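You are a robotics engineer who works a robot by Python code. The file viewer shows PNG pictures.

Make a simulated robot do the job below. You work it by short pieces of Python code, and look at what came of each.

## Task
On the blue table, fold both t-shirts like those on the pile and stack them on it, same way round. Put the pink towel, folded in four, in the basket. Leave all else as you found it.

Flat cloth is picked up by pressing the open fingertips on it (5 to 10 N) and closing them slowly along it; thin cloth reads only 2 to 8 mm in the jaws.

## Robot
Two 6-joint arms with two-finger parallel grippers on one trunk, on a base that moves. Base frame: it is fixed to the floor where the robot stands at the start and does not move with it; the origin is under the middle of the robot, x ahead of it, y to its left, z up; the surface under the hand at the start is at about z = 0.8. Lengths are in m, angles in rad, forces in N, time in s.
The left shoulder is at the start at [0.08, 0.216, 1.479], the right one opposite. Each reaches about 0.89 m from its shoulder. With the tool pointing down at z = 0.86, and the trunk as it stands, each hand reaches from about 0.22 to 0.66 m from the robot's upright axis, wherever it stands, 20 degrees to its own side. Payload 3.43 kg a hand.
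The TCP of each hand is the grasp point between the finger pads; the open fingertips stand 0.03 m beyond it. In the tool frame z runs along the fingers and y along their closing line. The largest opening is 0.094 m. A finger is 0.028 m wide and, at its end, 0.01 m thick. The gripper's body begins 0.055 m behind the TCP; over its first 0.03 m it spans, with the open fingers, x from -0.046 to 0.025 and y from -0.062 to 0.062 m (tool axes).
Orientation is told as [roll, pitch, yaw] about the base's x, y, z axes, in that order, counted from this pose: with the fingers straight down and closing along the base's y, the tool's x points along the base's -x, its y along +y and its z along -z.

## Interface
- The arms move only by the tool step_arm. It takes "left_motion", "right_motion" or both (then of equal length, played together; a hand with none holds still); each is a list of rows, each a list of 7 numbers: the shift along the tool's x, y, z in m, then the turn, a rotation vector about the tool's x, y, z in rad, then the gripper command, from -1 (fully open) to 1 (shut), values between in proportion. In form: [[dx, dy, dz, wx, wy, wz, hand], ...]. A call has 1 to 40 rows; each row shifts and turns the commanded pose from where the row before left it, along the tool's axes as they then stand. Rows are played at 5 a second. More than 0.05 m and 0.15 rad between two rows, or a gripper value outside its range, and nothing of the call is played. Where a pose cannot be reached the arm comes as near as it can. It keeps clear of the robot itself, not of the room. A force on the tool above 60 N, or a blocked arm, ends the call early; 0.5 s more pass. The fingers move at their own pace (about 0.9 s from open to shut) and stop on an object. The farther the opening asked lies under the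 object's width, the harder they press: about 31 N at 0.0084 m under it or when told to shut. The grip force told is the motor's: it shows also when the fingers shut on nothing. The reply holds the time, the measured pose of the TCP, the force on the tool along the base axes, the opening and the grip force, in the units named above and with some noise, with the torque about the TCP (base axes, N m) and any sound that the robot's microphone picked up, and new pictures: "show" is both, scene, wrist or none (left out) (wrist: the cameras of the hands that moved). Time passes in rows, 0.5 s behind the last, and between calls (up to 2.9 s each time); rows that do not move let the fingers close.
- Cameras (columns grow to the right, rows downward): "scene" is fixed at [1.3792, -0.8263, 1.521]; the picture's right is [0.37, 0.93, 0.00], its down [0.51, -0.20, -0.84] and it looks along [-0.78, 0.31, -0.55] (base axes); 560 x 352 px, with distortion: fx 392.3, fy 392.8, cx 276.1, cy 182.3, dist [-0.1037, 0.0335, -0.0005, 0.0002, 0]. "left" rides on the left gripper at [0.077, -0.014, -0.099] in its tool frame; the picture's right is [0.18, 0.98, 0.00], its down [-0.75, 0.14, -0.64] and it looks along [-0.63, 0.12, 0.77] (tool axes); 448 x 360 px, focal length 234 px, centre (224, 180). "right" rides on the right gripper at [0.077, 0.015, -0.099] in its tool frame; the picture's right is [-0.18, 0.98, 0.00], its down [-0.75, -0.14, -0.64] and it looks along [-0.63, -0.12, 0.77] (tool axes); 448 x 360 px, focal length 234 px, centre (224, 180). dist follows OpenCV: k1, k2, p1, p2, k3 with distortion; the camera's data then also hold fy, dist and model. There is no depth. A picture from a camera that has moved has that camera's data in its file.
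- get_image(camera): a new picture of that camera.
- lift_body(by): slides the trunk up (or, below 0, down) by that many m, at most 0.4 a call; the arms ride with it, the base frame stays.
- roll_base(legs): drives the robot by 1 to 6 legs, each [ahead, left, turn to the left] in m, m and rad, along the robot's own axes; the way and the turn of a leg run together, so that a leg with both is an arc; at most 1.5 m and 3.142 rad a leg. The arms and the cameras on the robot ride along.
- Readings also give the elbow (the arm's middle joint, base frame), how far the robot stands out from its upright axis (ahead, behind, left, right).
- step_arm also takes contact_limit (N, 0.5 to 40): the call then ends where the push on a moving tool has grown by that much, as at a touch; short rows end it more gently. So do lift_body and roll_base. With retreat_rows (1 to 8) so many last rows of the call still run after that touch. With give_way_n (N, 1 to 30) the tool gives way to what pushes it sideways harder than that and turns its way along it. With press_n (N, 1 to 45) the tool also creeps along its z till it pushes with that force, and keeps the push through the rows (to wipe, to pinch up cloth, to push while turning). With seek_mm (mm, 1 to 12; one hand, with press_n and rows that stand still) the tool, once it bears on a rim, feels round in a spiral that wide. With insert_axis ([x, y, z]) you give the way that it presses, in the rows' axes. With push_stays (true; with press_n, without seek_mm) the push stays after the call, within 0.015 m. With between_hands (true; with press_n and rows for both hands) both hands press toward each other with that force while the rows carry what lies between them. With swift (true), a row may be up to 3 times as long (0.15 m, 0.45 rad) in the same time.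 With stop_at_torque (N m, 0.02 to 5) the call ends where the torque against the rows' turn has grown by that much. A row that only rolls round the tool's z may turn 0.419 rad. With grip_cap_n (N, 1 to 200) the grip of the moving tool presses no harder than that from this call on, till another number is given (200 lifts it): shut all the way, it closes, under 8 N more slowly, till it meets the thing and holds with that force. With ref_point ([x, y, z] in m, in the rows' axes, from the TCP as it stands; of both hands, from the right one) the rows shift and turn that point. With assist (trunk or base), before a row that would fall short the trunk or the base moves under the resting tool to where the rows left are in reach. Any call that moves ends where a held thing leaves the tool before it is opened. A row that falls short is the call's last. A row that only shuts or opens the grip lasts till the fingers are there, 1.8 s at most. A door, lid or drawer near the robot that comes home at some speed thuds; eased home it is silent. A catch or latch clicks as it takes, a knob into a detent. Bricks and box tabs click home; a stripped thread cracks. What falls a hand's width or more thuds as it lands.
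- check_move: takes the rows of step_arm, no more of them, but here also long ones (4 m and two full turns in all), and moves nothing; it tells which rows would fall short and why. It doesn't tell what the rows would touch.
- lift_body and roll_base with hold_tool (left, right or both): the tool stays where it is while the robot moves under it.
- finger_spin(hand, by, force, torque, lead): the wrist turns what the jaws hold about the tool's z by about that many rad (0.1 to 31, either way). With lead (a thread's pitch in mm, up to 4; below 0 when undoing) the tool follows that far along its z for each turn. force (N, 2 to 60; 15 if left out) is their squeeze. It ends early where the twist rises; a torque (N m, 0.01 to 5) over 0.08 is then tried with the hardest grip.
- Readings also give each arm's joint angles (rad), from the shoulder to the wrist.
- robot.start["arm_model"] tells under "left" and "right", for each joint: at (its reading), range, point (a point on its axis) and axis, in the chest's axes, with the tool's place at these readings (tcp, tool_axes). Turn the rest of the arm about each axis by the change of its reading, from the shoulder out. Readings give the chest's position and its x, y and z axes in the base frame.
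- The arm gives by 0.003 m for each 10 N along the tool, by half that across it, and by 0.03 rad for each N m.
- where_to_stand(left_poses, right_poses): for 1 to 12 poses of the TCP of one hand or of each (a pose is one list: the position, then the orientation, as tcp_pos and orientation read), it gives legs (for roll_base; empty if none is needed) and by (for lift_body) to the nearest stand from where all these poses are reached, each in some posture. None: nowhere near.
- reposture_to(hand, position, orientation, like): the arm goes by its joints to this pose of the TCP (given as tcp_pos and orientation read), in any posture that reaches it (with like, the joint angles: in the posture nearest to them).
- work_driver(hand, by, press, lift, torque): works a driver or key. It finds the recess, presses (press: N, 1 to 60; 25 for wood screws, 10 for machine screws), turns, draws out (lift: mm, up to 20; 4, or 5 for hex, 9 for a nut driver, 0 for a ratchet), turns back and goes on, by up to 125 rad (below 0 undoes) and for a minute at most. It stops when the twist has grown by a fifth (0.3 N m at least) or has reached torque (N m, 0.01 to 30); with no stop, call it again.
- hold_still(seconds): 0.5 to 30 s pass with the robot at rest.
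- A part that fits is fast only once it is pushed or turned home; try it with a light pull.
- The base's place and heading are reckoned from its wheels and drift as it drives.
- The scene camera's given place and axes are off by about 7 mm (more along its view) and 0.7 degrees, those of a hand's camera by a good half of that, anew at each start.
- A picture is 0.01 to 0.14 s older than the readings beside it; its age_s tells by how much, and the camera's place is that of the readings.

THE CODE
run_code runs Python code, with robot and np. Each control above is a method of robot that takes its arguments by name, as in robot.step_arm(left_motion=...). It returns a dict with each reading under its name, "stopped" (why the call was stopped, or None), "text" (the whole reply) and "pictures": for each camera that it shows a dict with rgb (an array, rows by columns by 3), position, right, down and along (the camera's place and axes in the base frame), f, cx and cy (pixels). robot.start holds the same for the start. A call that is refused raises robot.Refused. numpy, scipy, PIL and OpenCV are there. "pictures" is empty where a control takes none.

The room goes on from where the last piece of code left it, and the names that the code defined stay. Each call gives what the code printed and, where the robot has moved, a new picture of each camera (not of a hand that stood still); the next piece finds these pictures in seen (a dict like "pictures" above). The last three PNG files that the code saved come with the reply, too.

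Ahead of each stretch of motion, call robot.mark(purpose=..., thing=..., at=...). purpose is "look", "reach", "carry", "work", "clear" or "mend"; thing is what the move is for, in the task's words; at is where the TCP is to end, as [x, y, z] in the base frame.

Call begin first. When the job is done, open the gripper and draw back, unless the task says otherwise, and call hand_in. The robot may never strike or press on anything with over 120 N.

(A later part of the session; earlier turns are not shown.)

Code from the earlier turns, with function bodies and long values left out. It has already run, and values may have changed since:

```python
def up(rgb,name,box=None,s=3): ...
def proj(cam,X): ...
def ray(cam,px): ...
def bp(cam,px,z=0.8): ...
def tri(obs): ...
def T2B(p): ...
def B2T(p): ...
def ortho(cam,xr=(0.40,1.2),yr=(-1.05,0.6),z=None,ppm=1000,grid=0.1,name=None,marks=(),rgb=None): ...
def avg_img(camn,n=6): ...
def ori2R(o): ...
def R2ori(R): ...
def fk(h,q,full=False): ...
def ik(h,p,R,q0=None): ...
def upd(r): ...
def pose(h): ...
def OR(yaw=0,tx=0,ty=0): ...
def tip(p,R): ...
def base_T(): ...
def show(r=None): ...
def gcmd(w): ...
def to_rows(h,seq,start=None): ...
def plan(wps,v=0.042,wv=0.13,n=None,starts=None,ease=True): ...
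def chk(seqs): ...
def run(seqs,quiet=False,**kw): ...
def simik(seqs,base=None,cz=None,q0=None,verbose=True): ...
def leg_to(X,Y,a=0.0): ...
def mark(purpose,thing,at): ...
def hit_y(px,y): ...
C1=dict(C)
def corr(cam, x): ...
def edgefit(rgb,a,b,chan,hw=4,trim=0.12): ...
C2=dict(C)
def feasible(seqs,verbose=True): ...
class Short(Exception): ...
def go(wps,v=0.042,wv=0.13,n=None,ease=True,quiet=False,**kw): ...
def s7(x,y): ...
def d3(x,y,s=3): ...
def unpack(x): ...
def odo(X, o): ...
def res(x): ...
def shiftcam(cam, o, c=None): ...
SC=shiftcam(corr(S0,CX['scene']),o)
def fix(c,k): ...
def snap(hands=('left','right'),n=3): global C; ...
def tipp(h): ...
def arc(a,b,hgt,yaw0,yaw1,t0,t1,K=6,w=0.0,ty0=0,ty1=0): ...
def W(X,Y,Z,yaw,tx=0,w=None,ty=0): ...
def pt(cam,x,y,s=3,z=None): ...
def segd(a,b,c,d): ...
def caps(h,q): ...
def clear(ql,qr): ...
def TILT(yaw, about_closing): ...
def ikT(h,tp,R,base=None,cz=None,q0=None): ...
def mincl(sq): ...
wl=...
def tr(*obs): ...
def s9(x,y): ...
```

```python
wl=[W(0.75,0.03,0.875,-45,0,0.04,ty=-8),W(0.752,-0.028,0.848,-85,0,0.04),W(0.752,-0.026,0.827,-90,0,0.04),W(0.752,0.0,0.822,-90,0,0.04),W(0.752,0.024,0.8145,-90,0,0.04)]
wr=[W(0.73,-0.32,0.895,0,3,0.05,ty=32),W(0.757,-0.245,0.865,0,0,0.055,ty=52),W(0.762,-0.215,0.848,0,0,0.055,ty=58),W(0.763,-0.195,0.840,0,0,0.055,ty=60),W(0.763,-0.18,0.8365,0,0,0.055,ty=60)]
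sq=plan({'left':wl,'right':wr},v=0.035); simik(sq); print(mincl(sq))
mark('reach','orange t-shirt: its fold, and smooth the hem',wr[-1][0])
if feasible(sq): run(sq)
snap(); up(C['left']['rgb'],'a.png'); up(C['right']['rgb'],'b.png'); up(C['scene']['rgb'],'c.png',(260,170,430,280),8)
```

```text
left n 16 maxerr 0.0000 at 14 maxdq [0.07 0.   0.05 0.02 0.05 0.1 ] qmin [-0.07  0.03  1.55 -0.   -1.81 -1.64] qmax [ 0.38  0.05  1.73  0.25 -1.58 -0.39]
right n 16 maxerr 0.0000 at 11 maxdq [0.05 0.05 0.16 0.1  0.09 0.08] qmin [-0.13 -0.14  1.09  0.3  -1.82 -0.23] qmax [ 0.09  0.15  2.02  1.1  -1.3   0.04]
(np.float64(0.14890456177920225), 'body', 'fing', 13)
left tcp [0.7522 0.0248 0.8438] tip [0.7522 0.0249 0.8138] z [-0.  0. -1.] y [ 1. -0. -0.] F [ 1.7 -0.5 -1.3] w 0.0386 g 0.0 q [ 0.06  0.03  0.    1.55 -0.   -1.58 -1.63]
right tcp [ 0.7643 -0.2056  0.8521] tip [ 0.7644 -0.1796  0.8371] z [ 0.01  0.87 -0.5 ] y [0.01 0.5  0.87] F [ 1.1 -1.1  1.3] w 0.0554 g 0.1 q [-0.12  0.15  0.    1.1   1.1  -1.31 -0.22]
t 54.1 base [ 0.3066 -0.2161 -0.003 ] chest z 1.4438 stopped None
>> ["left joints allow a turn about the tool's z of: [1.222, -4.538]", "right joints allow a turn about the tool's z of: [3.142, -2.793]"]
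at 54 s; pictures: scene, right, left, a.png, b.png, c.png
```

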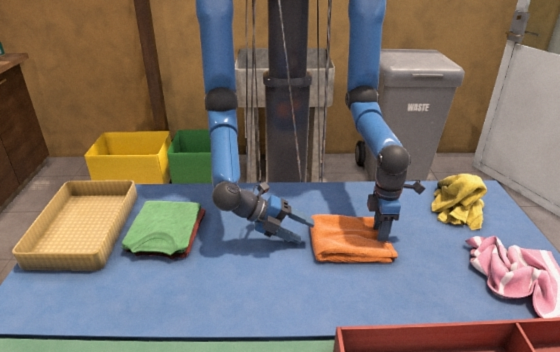

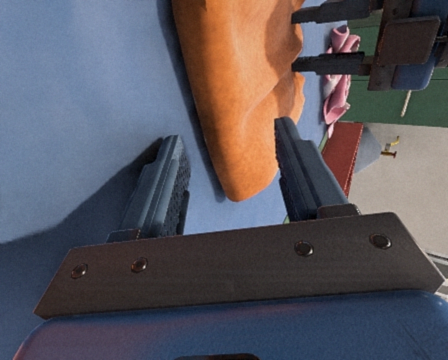

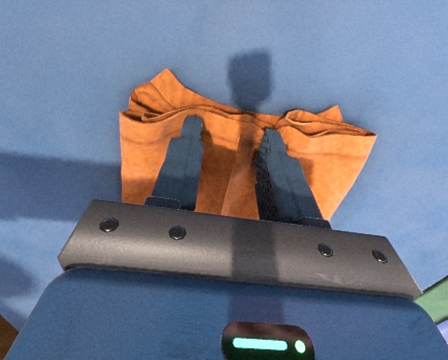

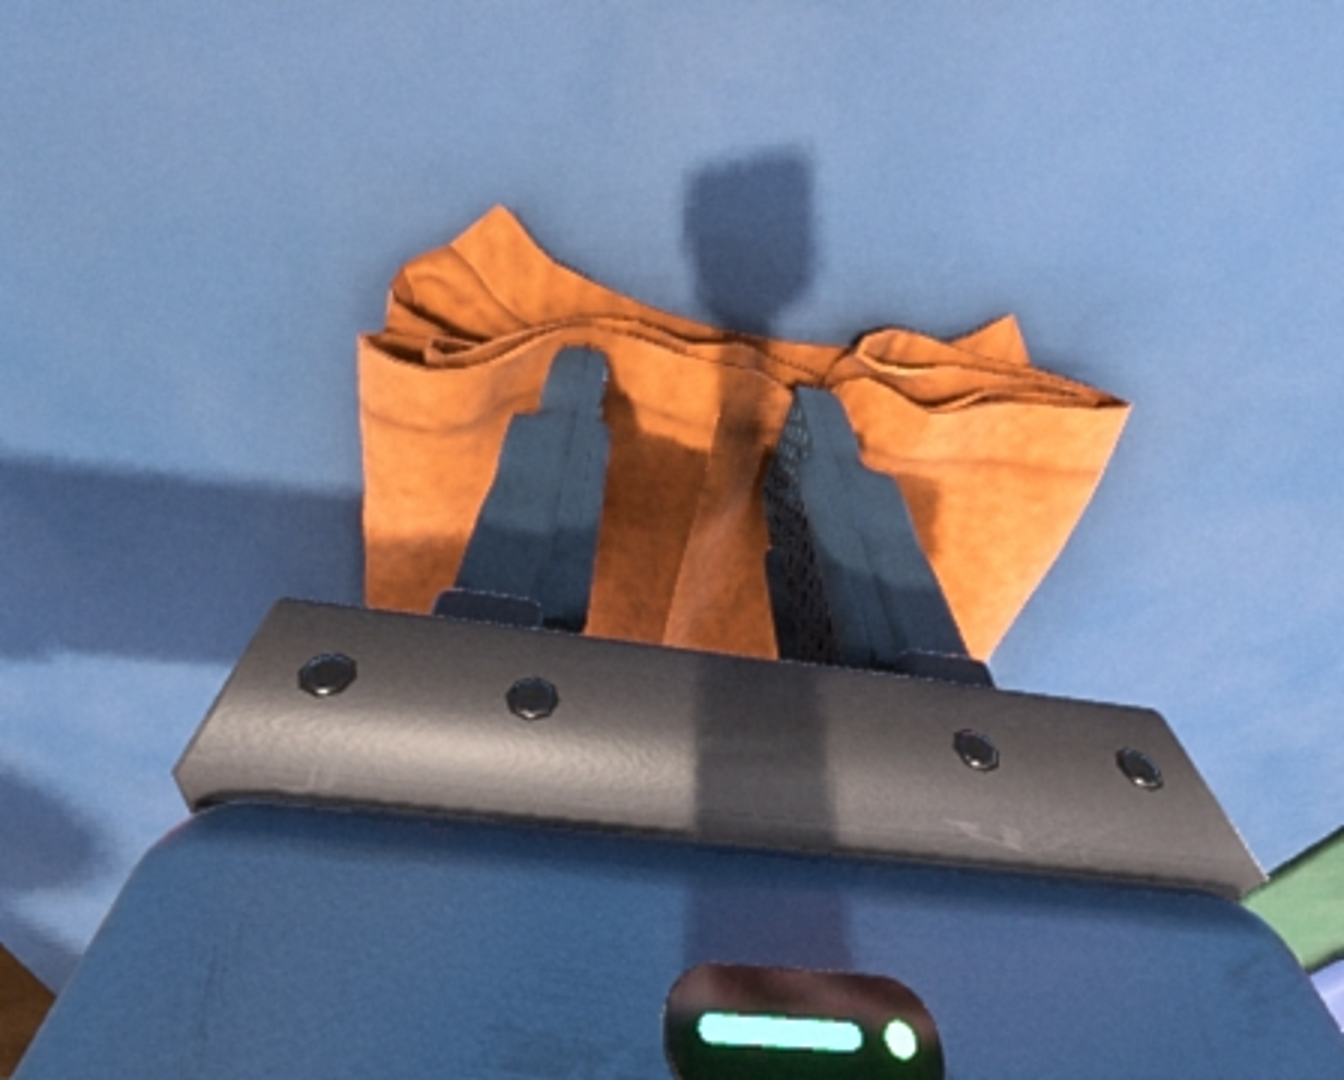

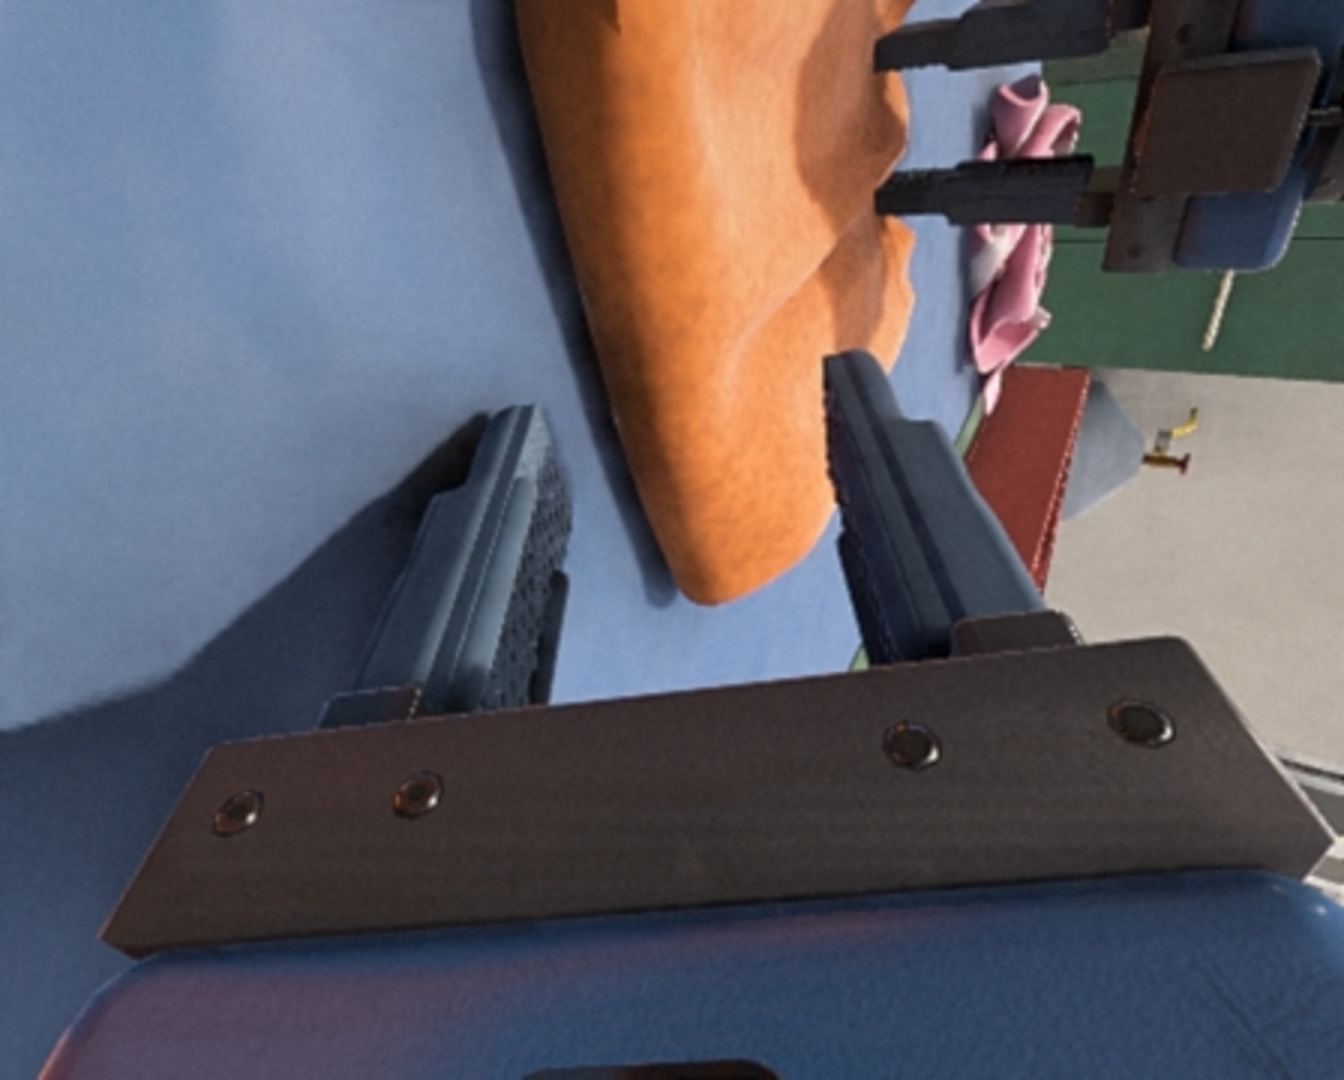

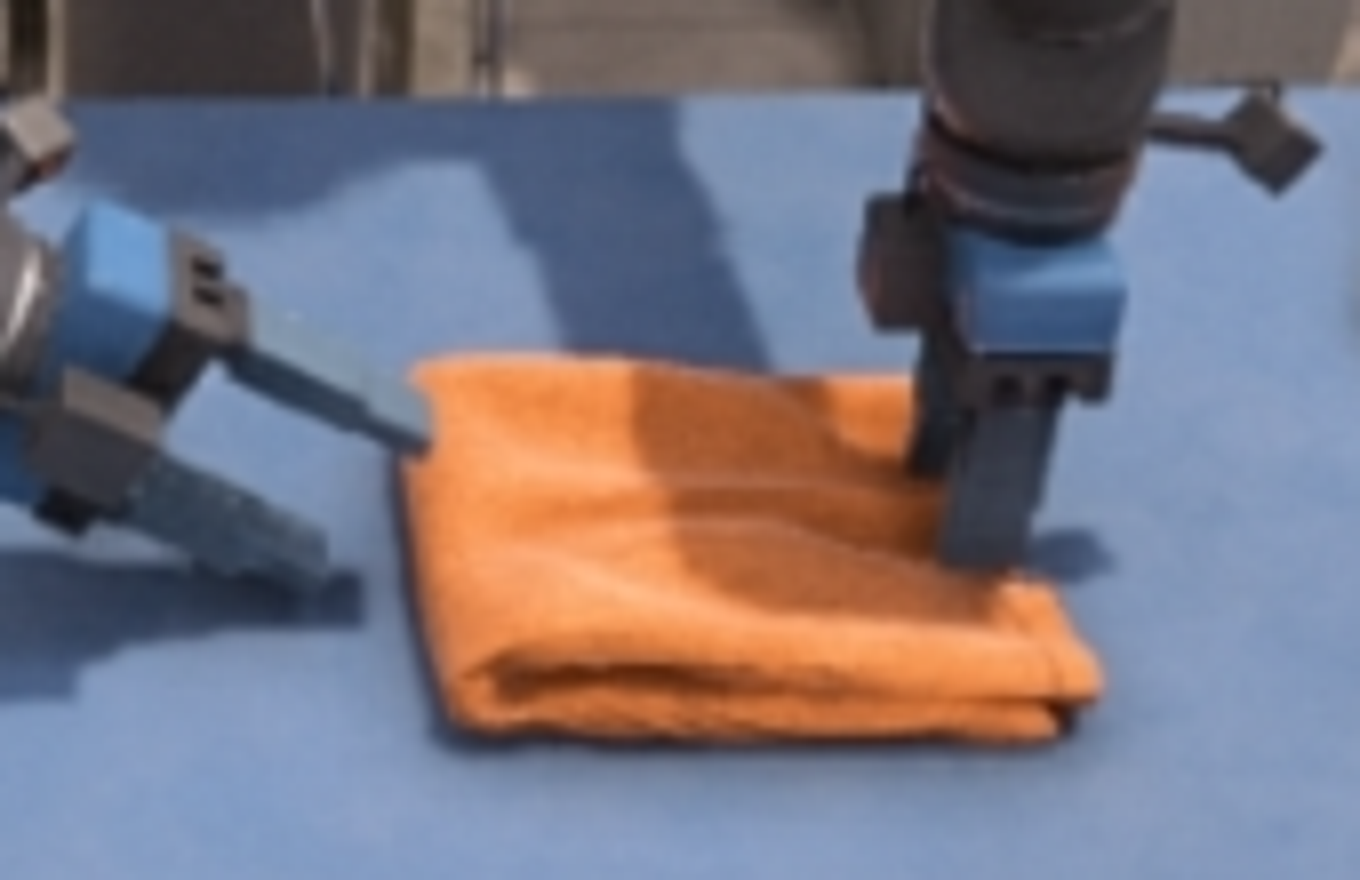

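```python
wl=[W(0.752,0.025,0.810,-90,0,0.04),(None,None,None)]
wr=[W(0.764,-0.165,0.8338,0,0,0.055,ty=60),W(0.764,-0.132,0.8338,0,0,0.055,ty=60)]
mark('reach','orange t-shirt: its fold',wr[-1][0])
go({'left':wl,'right':wr},v=0.012)
snap(); up(C['right']['rgb'],'b.png'); up(C['scene']['rgb'],'c.png',(260,170,430,280),8)
```

```text
left tcp [0.7524 0.0245 0.8408] tip [0.7524 0.0246 0.8108] z [-0.  0. -1.] y [ 1. -0. -0.] F [ 1.5 -0.6 -0.7] w 0.0386 g 0.0 q [ 0.06  0.04  0.    1.54 -0.   -1.57 -1.63]
right tcp [ 0.7634 -0.1582  0.8494] tip [ 0.7635 -0.1322  0.8343] z [ 0.    0.86 -0.5 ] y [-0.01  0.5   0.86] F [ 0.7 -2.2 -0.8] w 0.0554 g 0.3 q [-0.24  0.18  0.    1.04  1.12 -1.2  -0.2 ]
t 55.7 base [ 0.3066 -0.2161 -0.003 ] chest z 1.4438 stopped None
>> ["left joints allow a turn about the tool's z of: [1.222, -4.538]", "right joints allow a turn about the tool's z of: [3.142, -2.793]"]
at 56 s; pictures: scene, right, b.png, c.png
```

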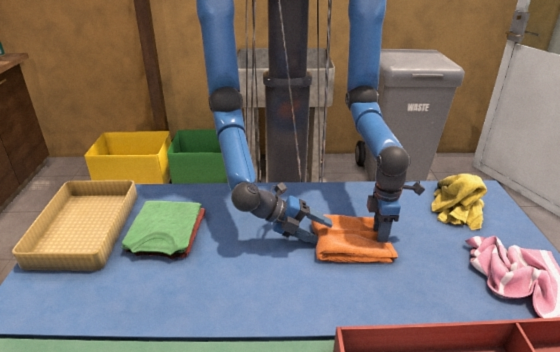

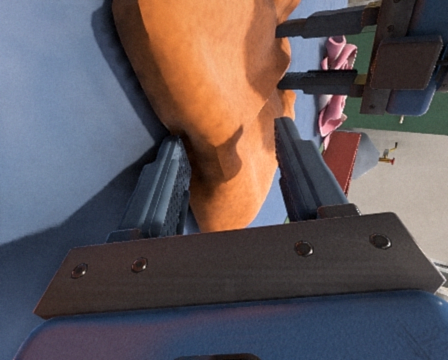

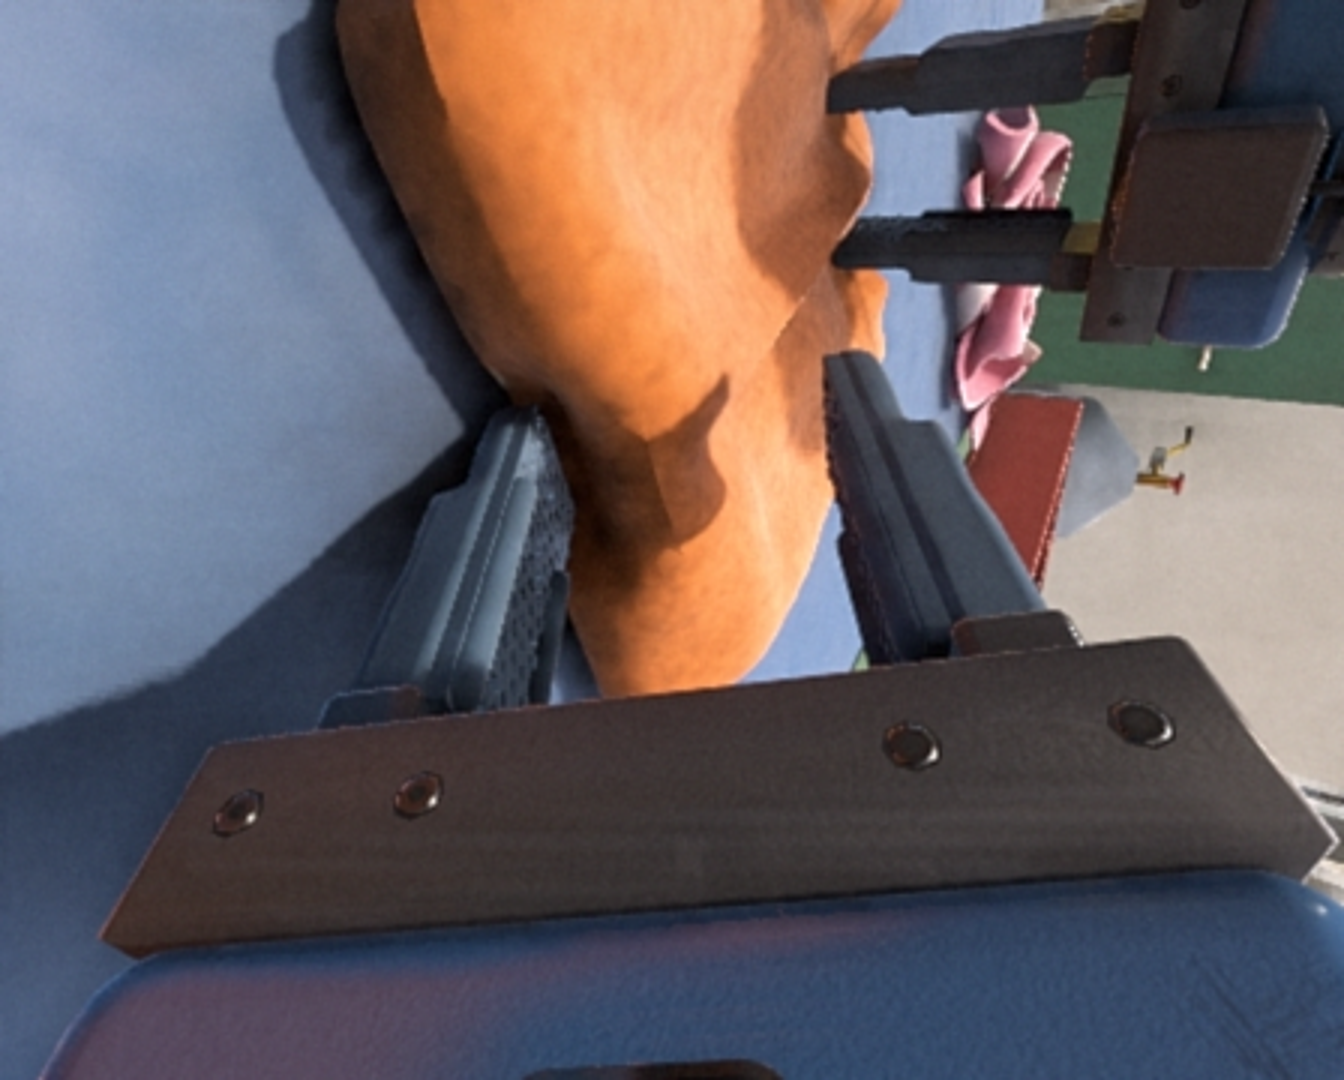

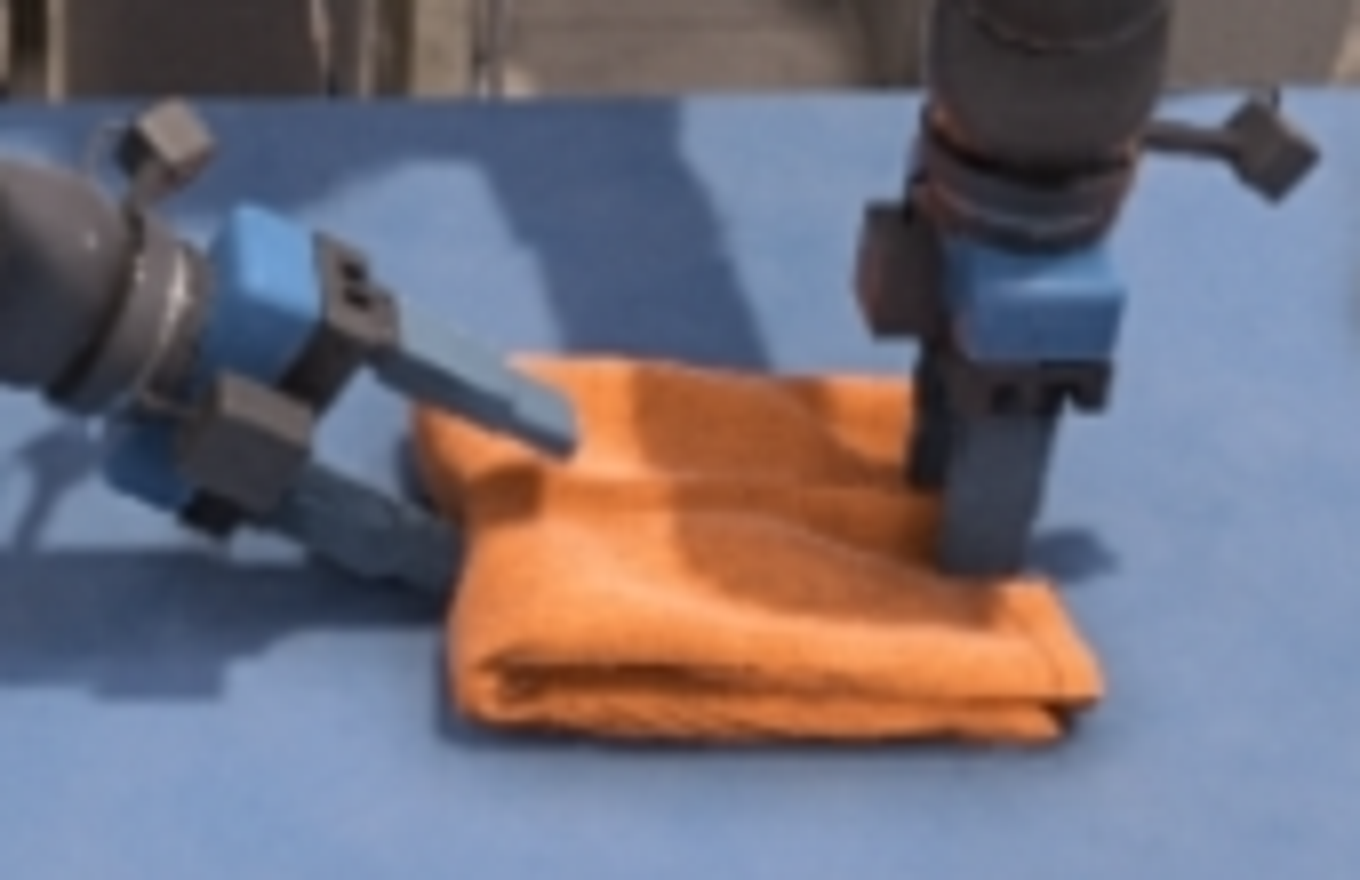

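```python
def lin(h,items):   # explicit rows: list of (tcp,R,w)
    return {h:items}
sr=[W(0.764,-0.132-0.006*u,0.8343-0.0125*u,0,0,w,ty=60) for u,w in ((0.1,0.045),(0.35,0.035),(0.6,0.025),(0.85,0.015),(1,0),(1,0),(1,0))]
pl,Rl=pose('left')
sl_=[(pl,Rl,0.04)]*5+[(pl+[0,0.004,0.015],Rl,0.04),(pl+[0,0.012,0.035],Rl,0.04)]
run({'left':sl_,'right':sr})
snap(); up(C['right']['rgb'],'b.png'); up(C['scene']['rgb'],'c.png',(260,170,430,280),8)
```

```text
left tcp [0.7523 0.0367 0.8751] tip [0.7523 0.0365 0.8451] z [-0. -0. -1.] y [ 1. -0.  0.] F [-0.2 -0.1 -2.6] w 0.0386 g 0.0 q [ 0.09  0.03  0.    1.65  0.   -1.68 -1.66]
right tcp [ 0.7644 -0.164   0.8362] tip [ 0.7643 -0.1379  0.8215] z [-0.    0.87 -0.49] y [0.   0.49 0.87] F [ 0.3 -0.8  2. ] w 0.0066 g 15.8 q [-0.22  0.21  0.    0.95  1.16 -1.19 -0.27]
t 57.7 base [ 0.3066 -0.2161 -0.003 ] chest z 1.4438 stopped None
>> ["left joints allow a turn about the tool's z of: [1.222, -4.538]", "right joints allow a turn about the tool's z of: [3.142, -2.618]"]
at 58 s; pictures: scene, right, left, b.png, c.png
```

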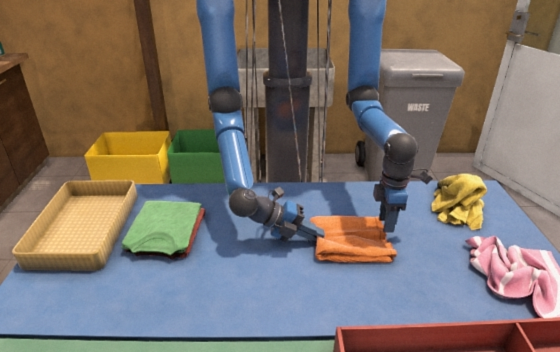

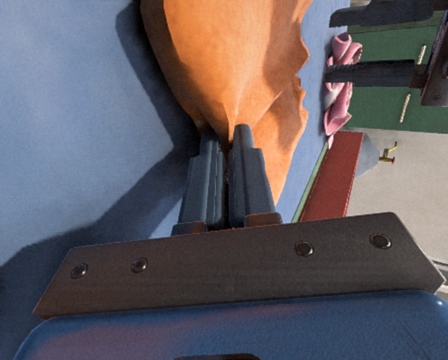

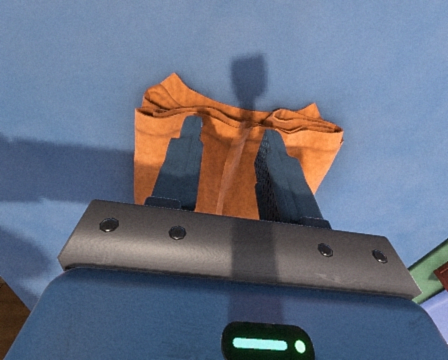

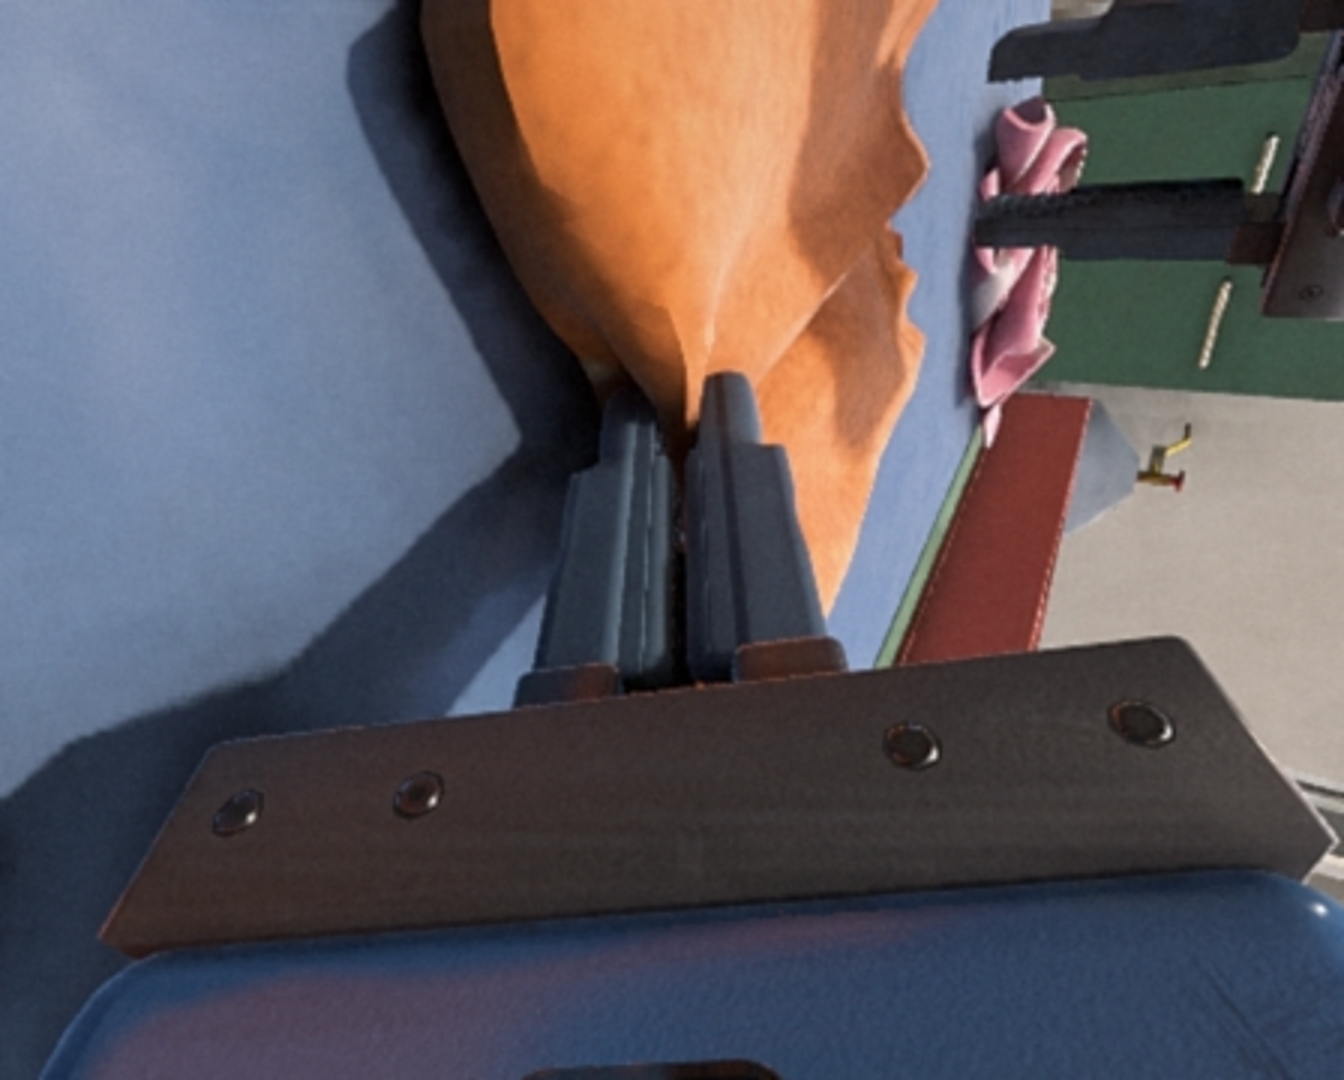

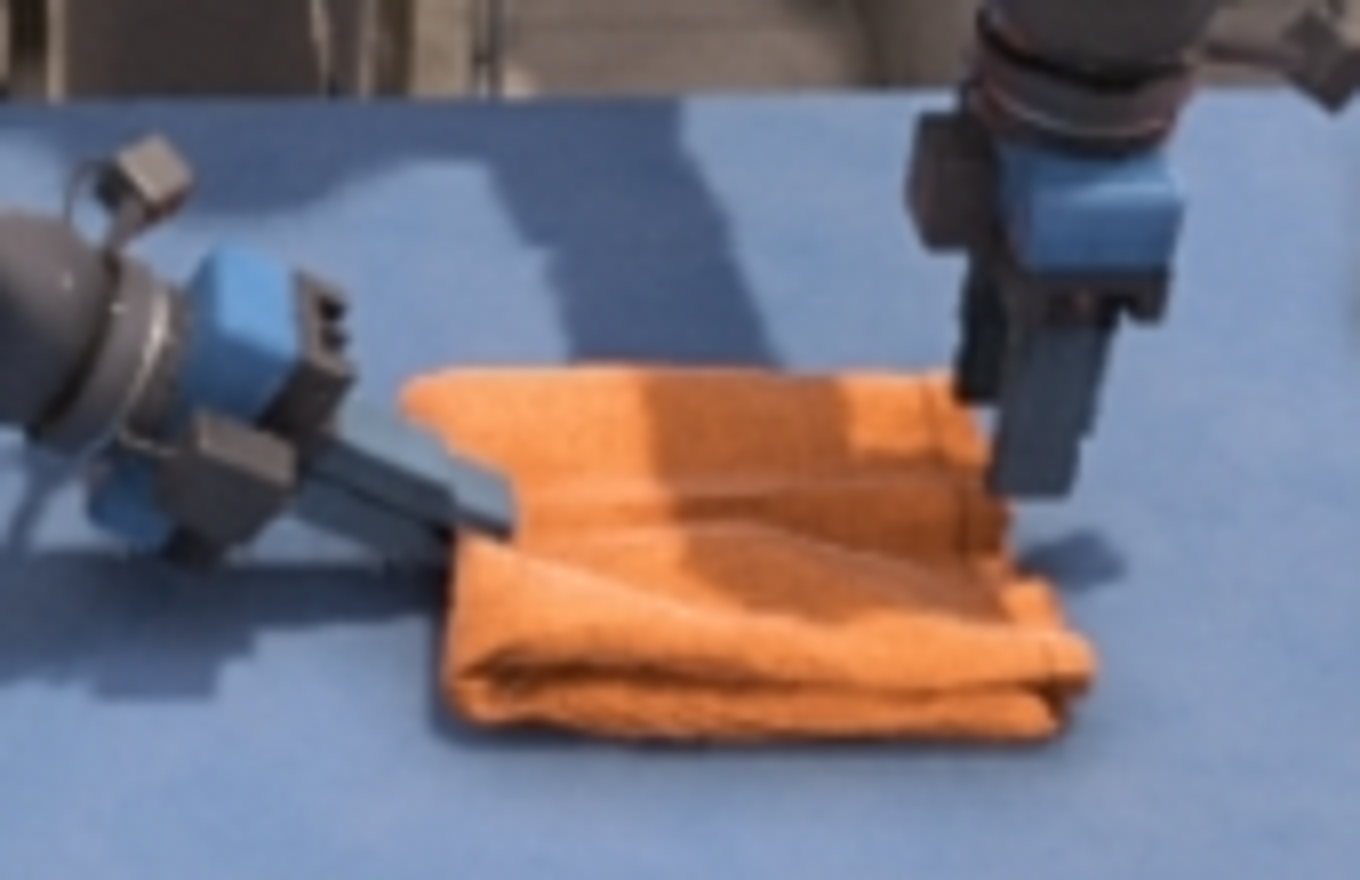

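```python
mark('carry','orange t-shirt to the pile',[0.79,-0.578,1.115])
r=upd(robot.lift_body(by=0.06)); show(r)
wr=[W(0.775,-0.12,0.96,0,0,0,ty=32),W(0.80,-0.115,1.04,8,3,0,ty=6),W(0.80,-0.25,1.07,55,15,0),W(0.80,-0.45,1.095,84,28,0),W(0.80,-0.578,1.09,86.5,30,0,ty=-1.8)]
wl=[W(0.745,0.09,0.925,-80,0,0.04),W(0.72,0.13,0.95,-60,4,0.04),(None,None,None),(None,None,None),(None,None,None)]
sq=plan({'left':wl,'right':wr},v=0.036,wv=0.12); simik(sq); print(mincl(sq))
if feasible(sq): run(sq)
snap(); up(C['right']['rgb'],'b.png'); up(C['scene']['rgb'],'c.png',(90,60,260,280),5)
```

```text
left tcp [0.753  0.0372 0.9348] tip [0.7529 0.037  0.9048] z [-0. -0. -1.] y [ 1. -0. -0.] F [ 1.9 -0.9 -1.4] w 0.0386 g 0.2 q [ 0.1   0.03  0.    1.65  0.   -1.68 -1.66]
right tcp [ 0.7645 -0.1638  0.8958] tip [ 0.7644 -0.1377  0.881 ] z [-0.    0.87 -0.49] y [0.   0.49 0.87] F [ 1.  -0.7 -0.7] w 0.0066 g 15.5 q [-0.22  0.21  0.    0.95  1.15 -1.19 -0.27]
t 59.0 base [ 0.3066 -0.2161 -0.003 ] chest z 1.5041 stopped None
left n 26 maxerr 0.0000 at 6 maxdq [0.04 0.02 0.05 0.01 0.02 0.06] qmin [ 0.13 -0.03  1.65  0.   -1.77 -1.67] qmax [ 0.39  0.04  1.85  0.03 -1.69 -1.43]
right n 26 maxerr 0.0000 at 3 maxdq [0.12 0.07 0.17 0.17 0.11 0.21] qmin [-0.64 -0.02  1.07 -0.14 -1.91 -1.88] qmax [ 0.44  0.44  2.24  1.06 -1.19  0.53]
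(np.float64(0.14902013807494335), 'fing', 'fing', 0)
left tcp [0.7166 0.129  0.9803] tip [0.7189 0.1291 0.9504] z [ 0.08  0.   -1.  ] y [0.86 0.5  0.07] F [ 2.9 -1.  -2.2] w 0.0386 g 0.0 q [ 0.38 -0.04  0.    1.87  0.02 -1.76 -1.42]
right tcp [ 0.7843 -0.5774  1.1176] tip [ 0.7992 -0.5784  1.0916] z [ 0.5  -0.03 -0.87] y [-0.86  0.06 -0.5 ] F [ 0.3  0.2 -1.6] w 0.0053 g 31.1 q [ 0.45  0.03  0.    2.15  0.19 -1.69 -1.88]
t 64.6 base [ 0.3066 -0.2161 -0.003 ] chest z 1.504 stopped None
>> ["left joints allow a turn about the tool's z of: [1.571, -4.363]", "right joints allow a turn about the tool's z of: [4.887, -1.047]"]
at 66 s; pictures: scene, right, left, b.png, c.png
```

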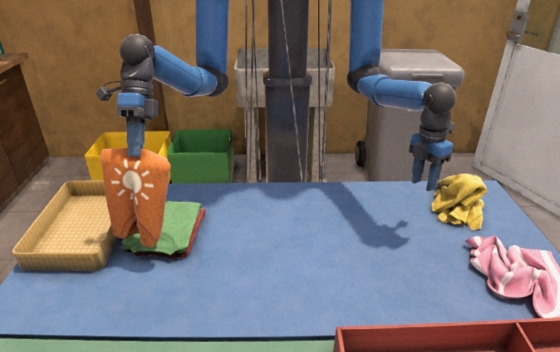

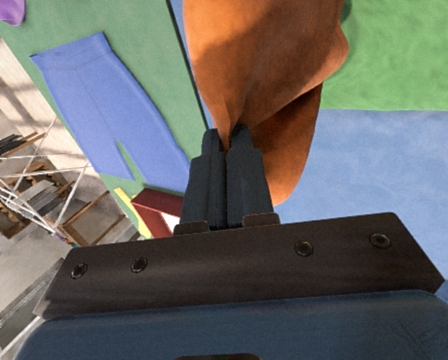

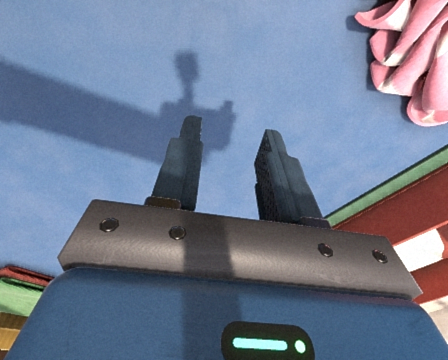

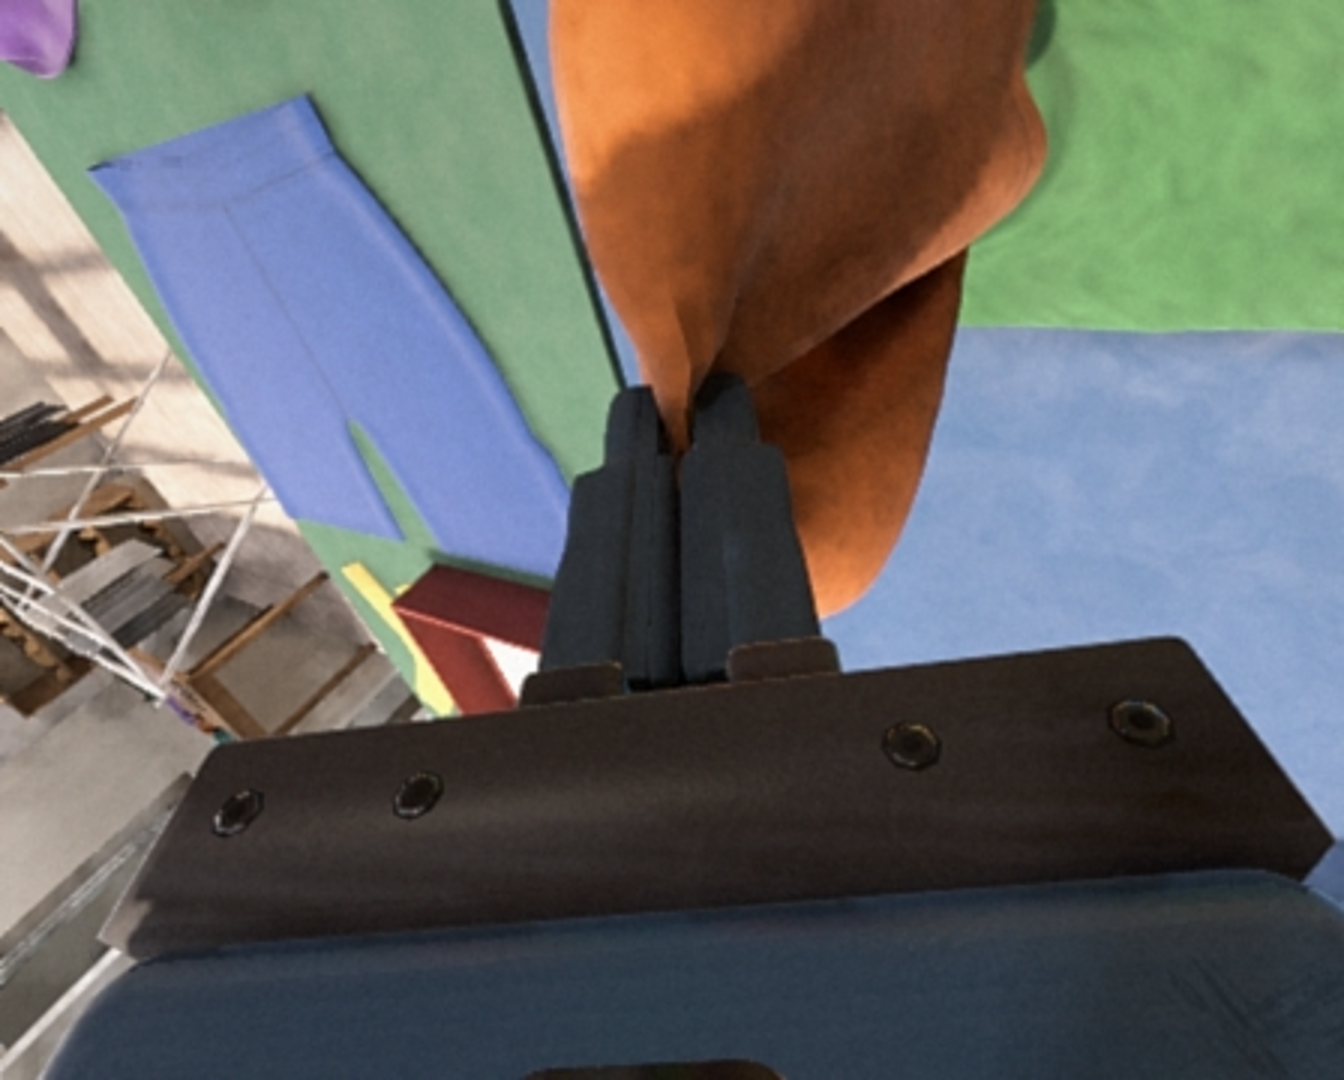

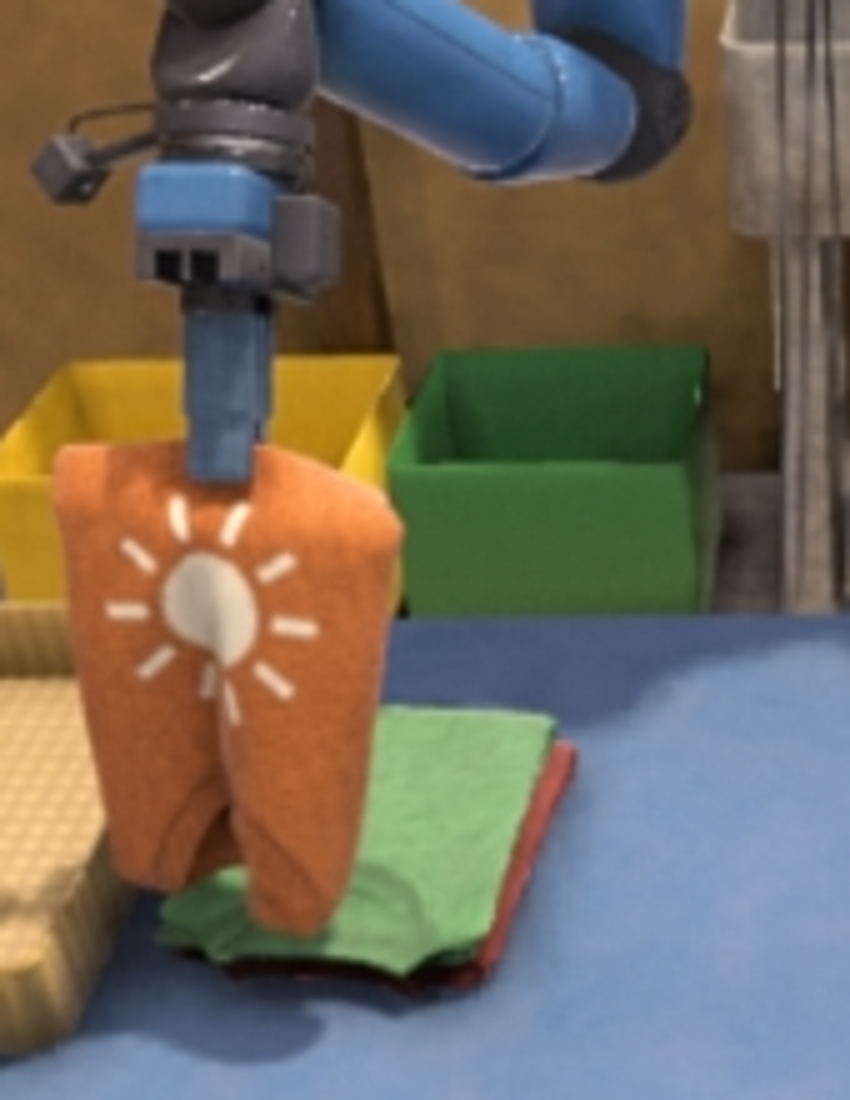

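```python
def s5(x,y,o=(90,60),s=5): return (o[0]+x/s,o[1]+y/s)
for n,px in (('tip -Y',(172,892)),('tip +Y',(275,932)),('sh -Y',(115,875)),('sh +Y',(328,930))):
    print(n,[ (z,B2T(bp(C['scene'],s5(*px),z)).round(3)[:2].tolist(), round(float(np.linalg.norm(B2T(bp(C['scene'],s5(*px),z))-tipp('right'))),3)) for z in (0.85,0.87,0.89)])
ortho(C['scene'],name='a.png',xr=(0.56,0.95),yr=(-0.72,-0.42),ppm=2500,grid=0.02,z=0.80)
```

```text
tip -Y [(0.85, [0.803, -0.656], 0.254), (0.87, [0.826, -0.644], 0.233), (0.89, [0.85, -0.632], 0.215)]
tip +Y [(0.85, [0.834, -0.593], 0.245), (0.87, [0.856, -0.583], 0.229), (0.89, [0.879, -0.573], 0.217)]
sh -Y [(0.85, [0.79, -0.691], 0.267), (0.87, [0.813, -0.678], 0.244), (0.89, [0.837, -0.666], 0.223)]
sh +Y [(0.85, [0.833, -0.566], 0.244), (0.87, [0.855, -0.557], 0.229), (0.89, [0.877, -0.548], 0.218)]
at 66 s; pictures: a.png
```

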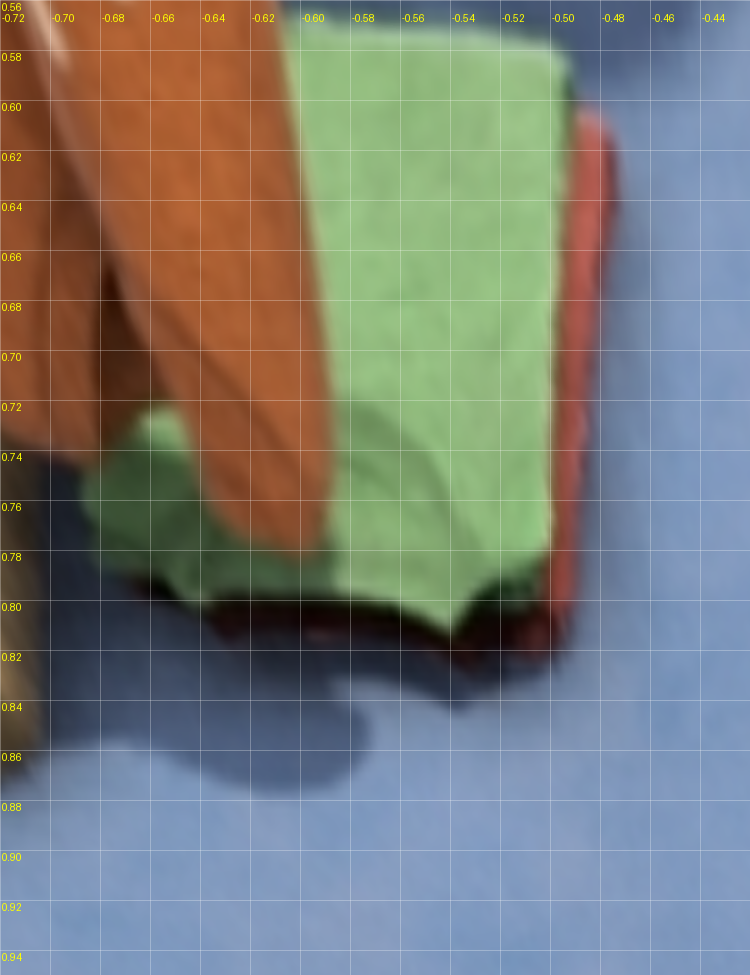

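```python
mark('carry','orange t-shirt onto the pile',[0.60,-0.568,0.87])
go({'right':[W(0.782,-0.571,1.072,87,36,0,ty=2),W(0.762,-0.565,1.052,88,43,0,ty=4)]},v=0.02)
snap(); up(C['right']['rgb'],'b.png'); up(C['scene']['rgb'],'c.png',(90,100,260,280),6)
```

```text
left tcp [0.7165 0.1289 0.9804] tip [0.7188 0.129  0.9505] z [ 0.08  0.   -1.  ] y [0.86 0.5  0.07] F [ 2.8 -0.9 -2.2] w 0.0386 g 0.1 q [ 0.38 -0.04  0.    1.87  0.02 -1.76 -1.42]
right tcp [ 0.7412 -0.567   1.0733] tip [ 0.7617 -0.5652  1.0515] z [ 0.68  0.06 -0.73] y [-0.73  0.06 -0.68] F [-0.1 -1.   0.4] w 0.0053 g 30.6 q [ 0.61 -0.23  0.    2.17  0.47 -1.34 -2.12]
t 67.4 base [ 0.3066 -0.2161 -0.003 ] chest z 1.5039 stopped None
>> ["right joints allow a turn about the tool's z of: [5.061, -0.873]"]
at 68 s; pictures: scene, right, b.png, c.png
```

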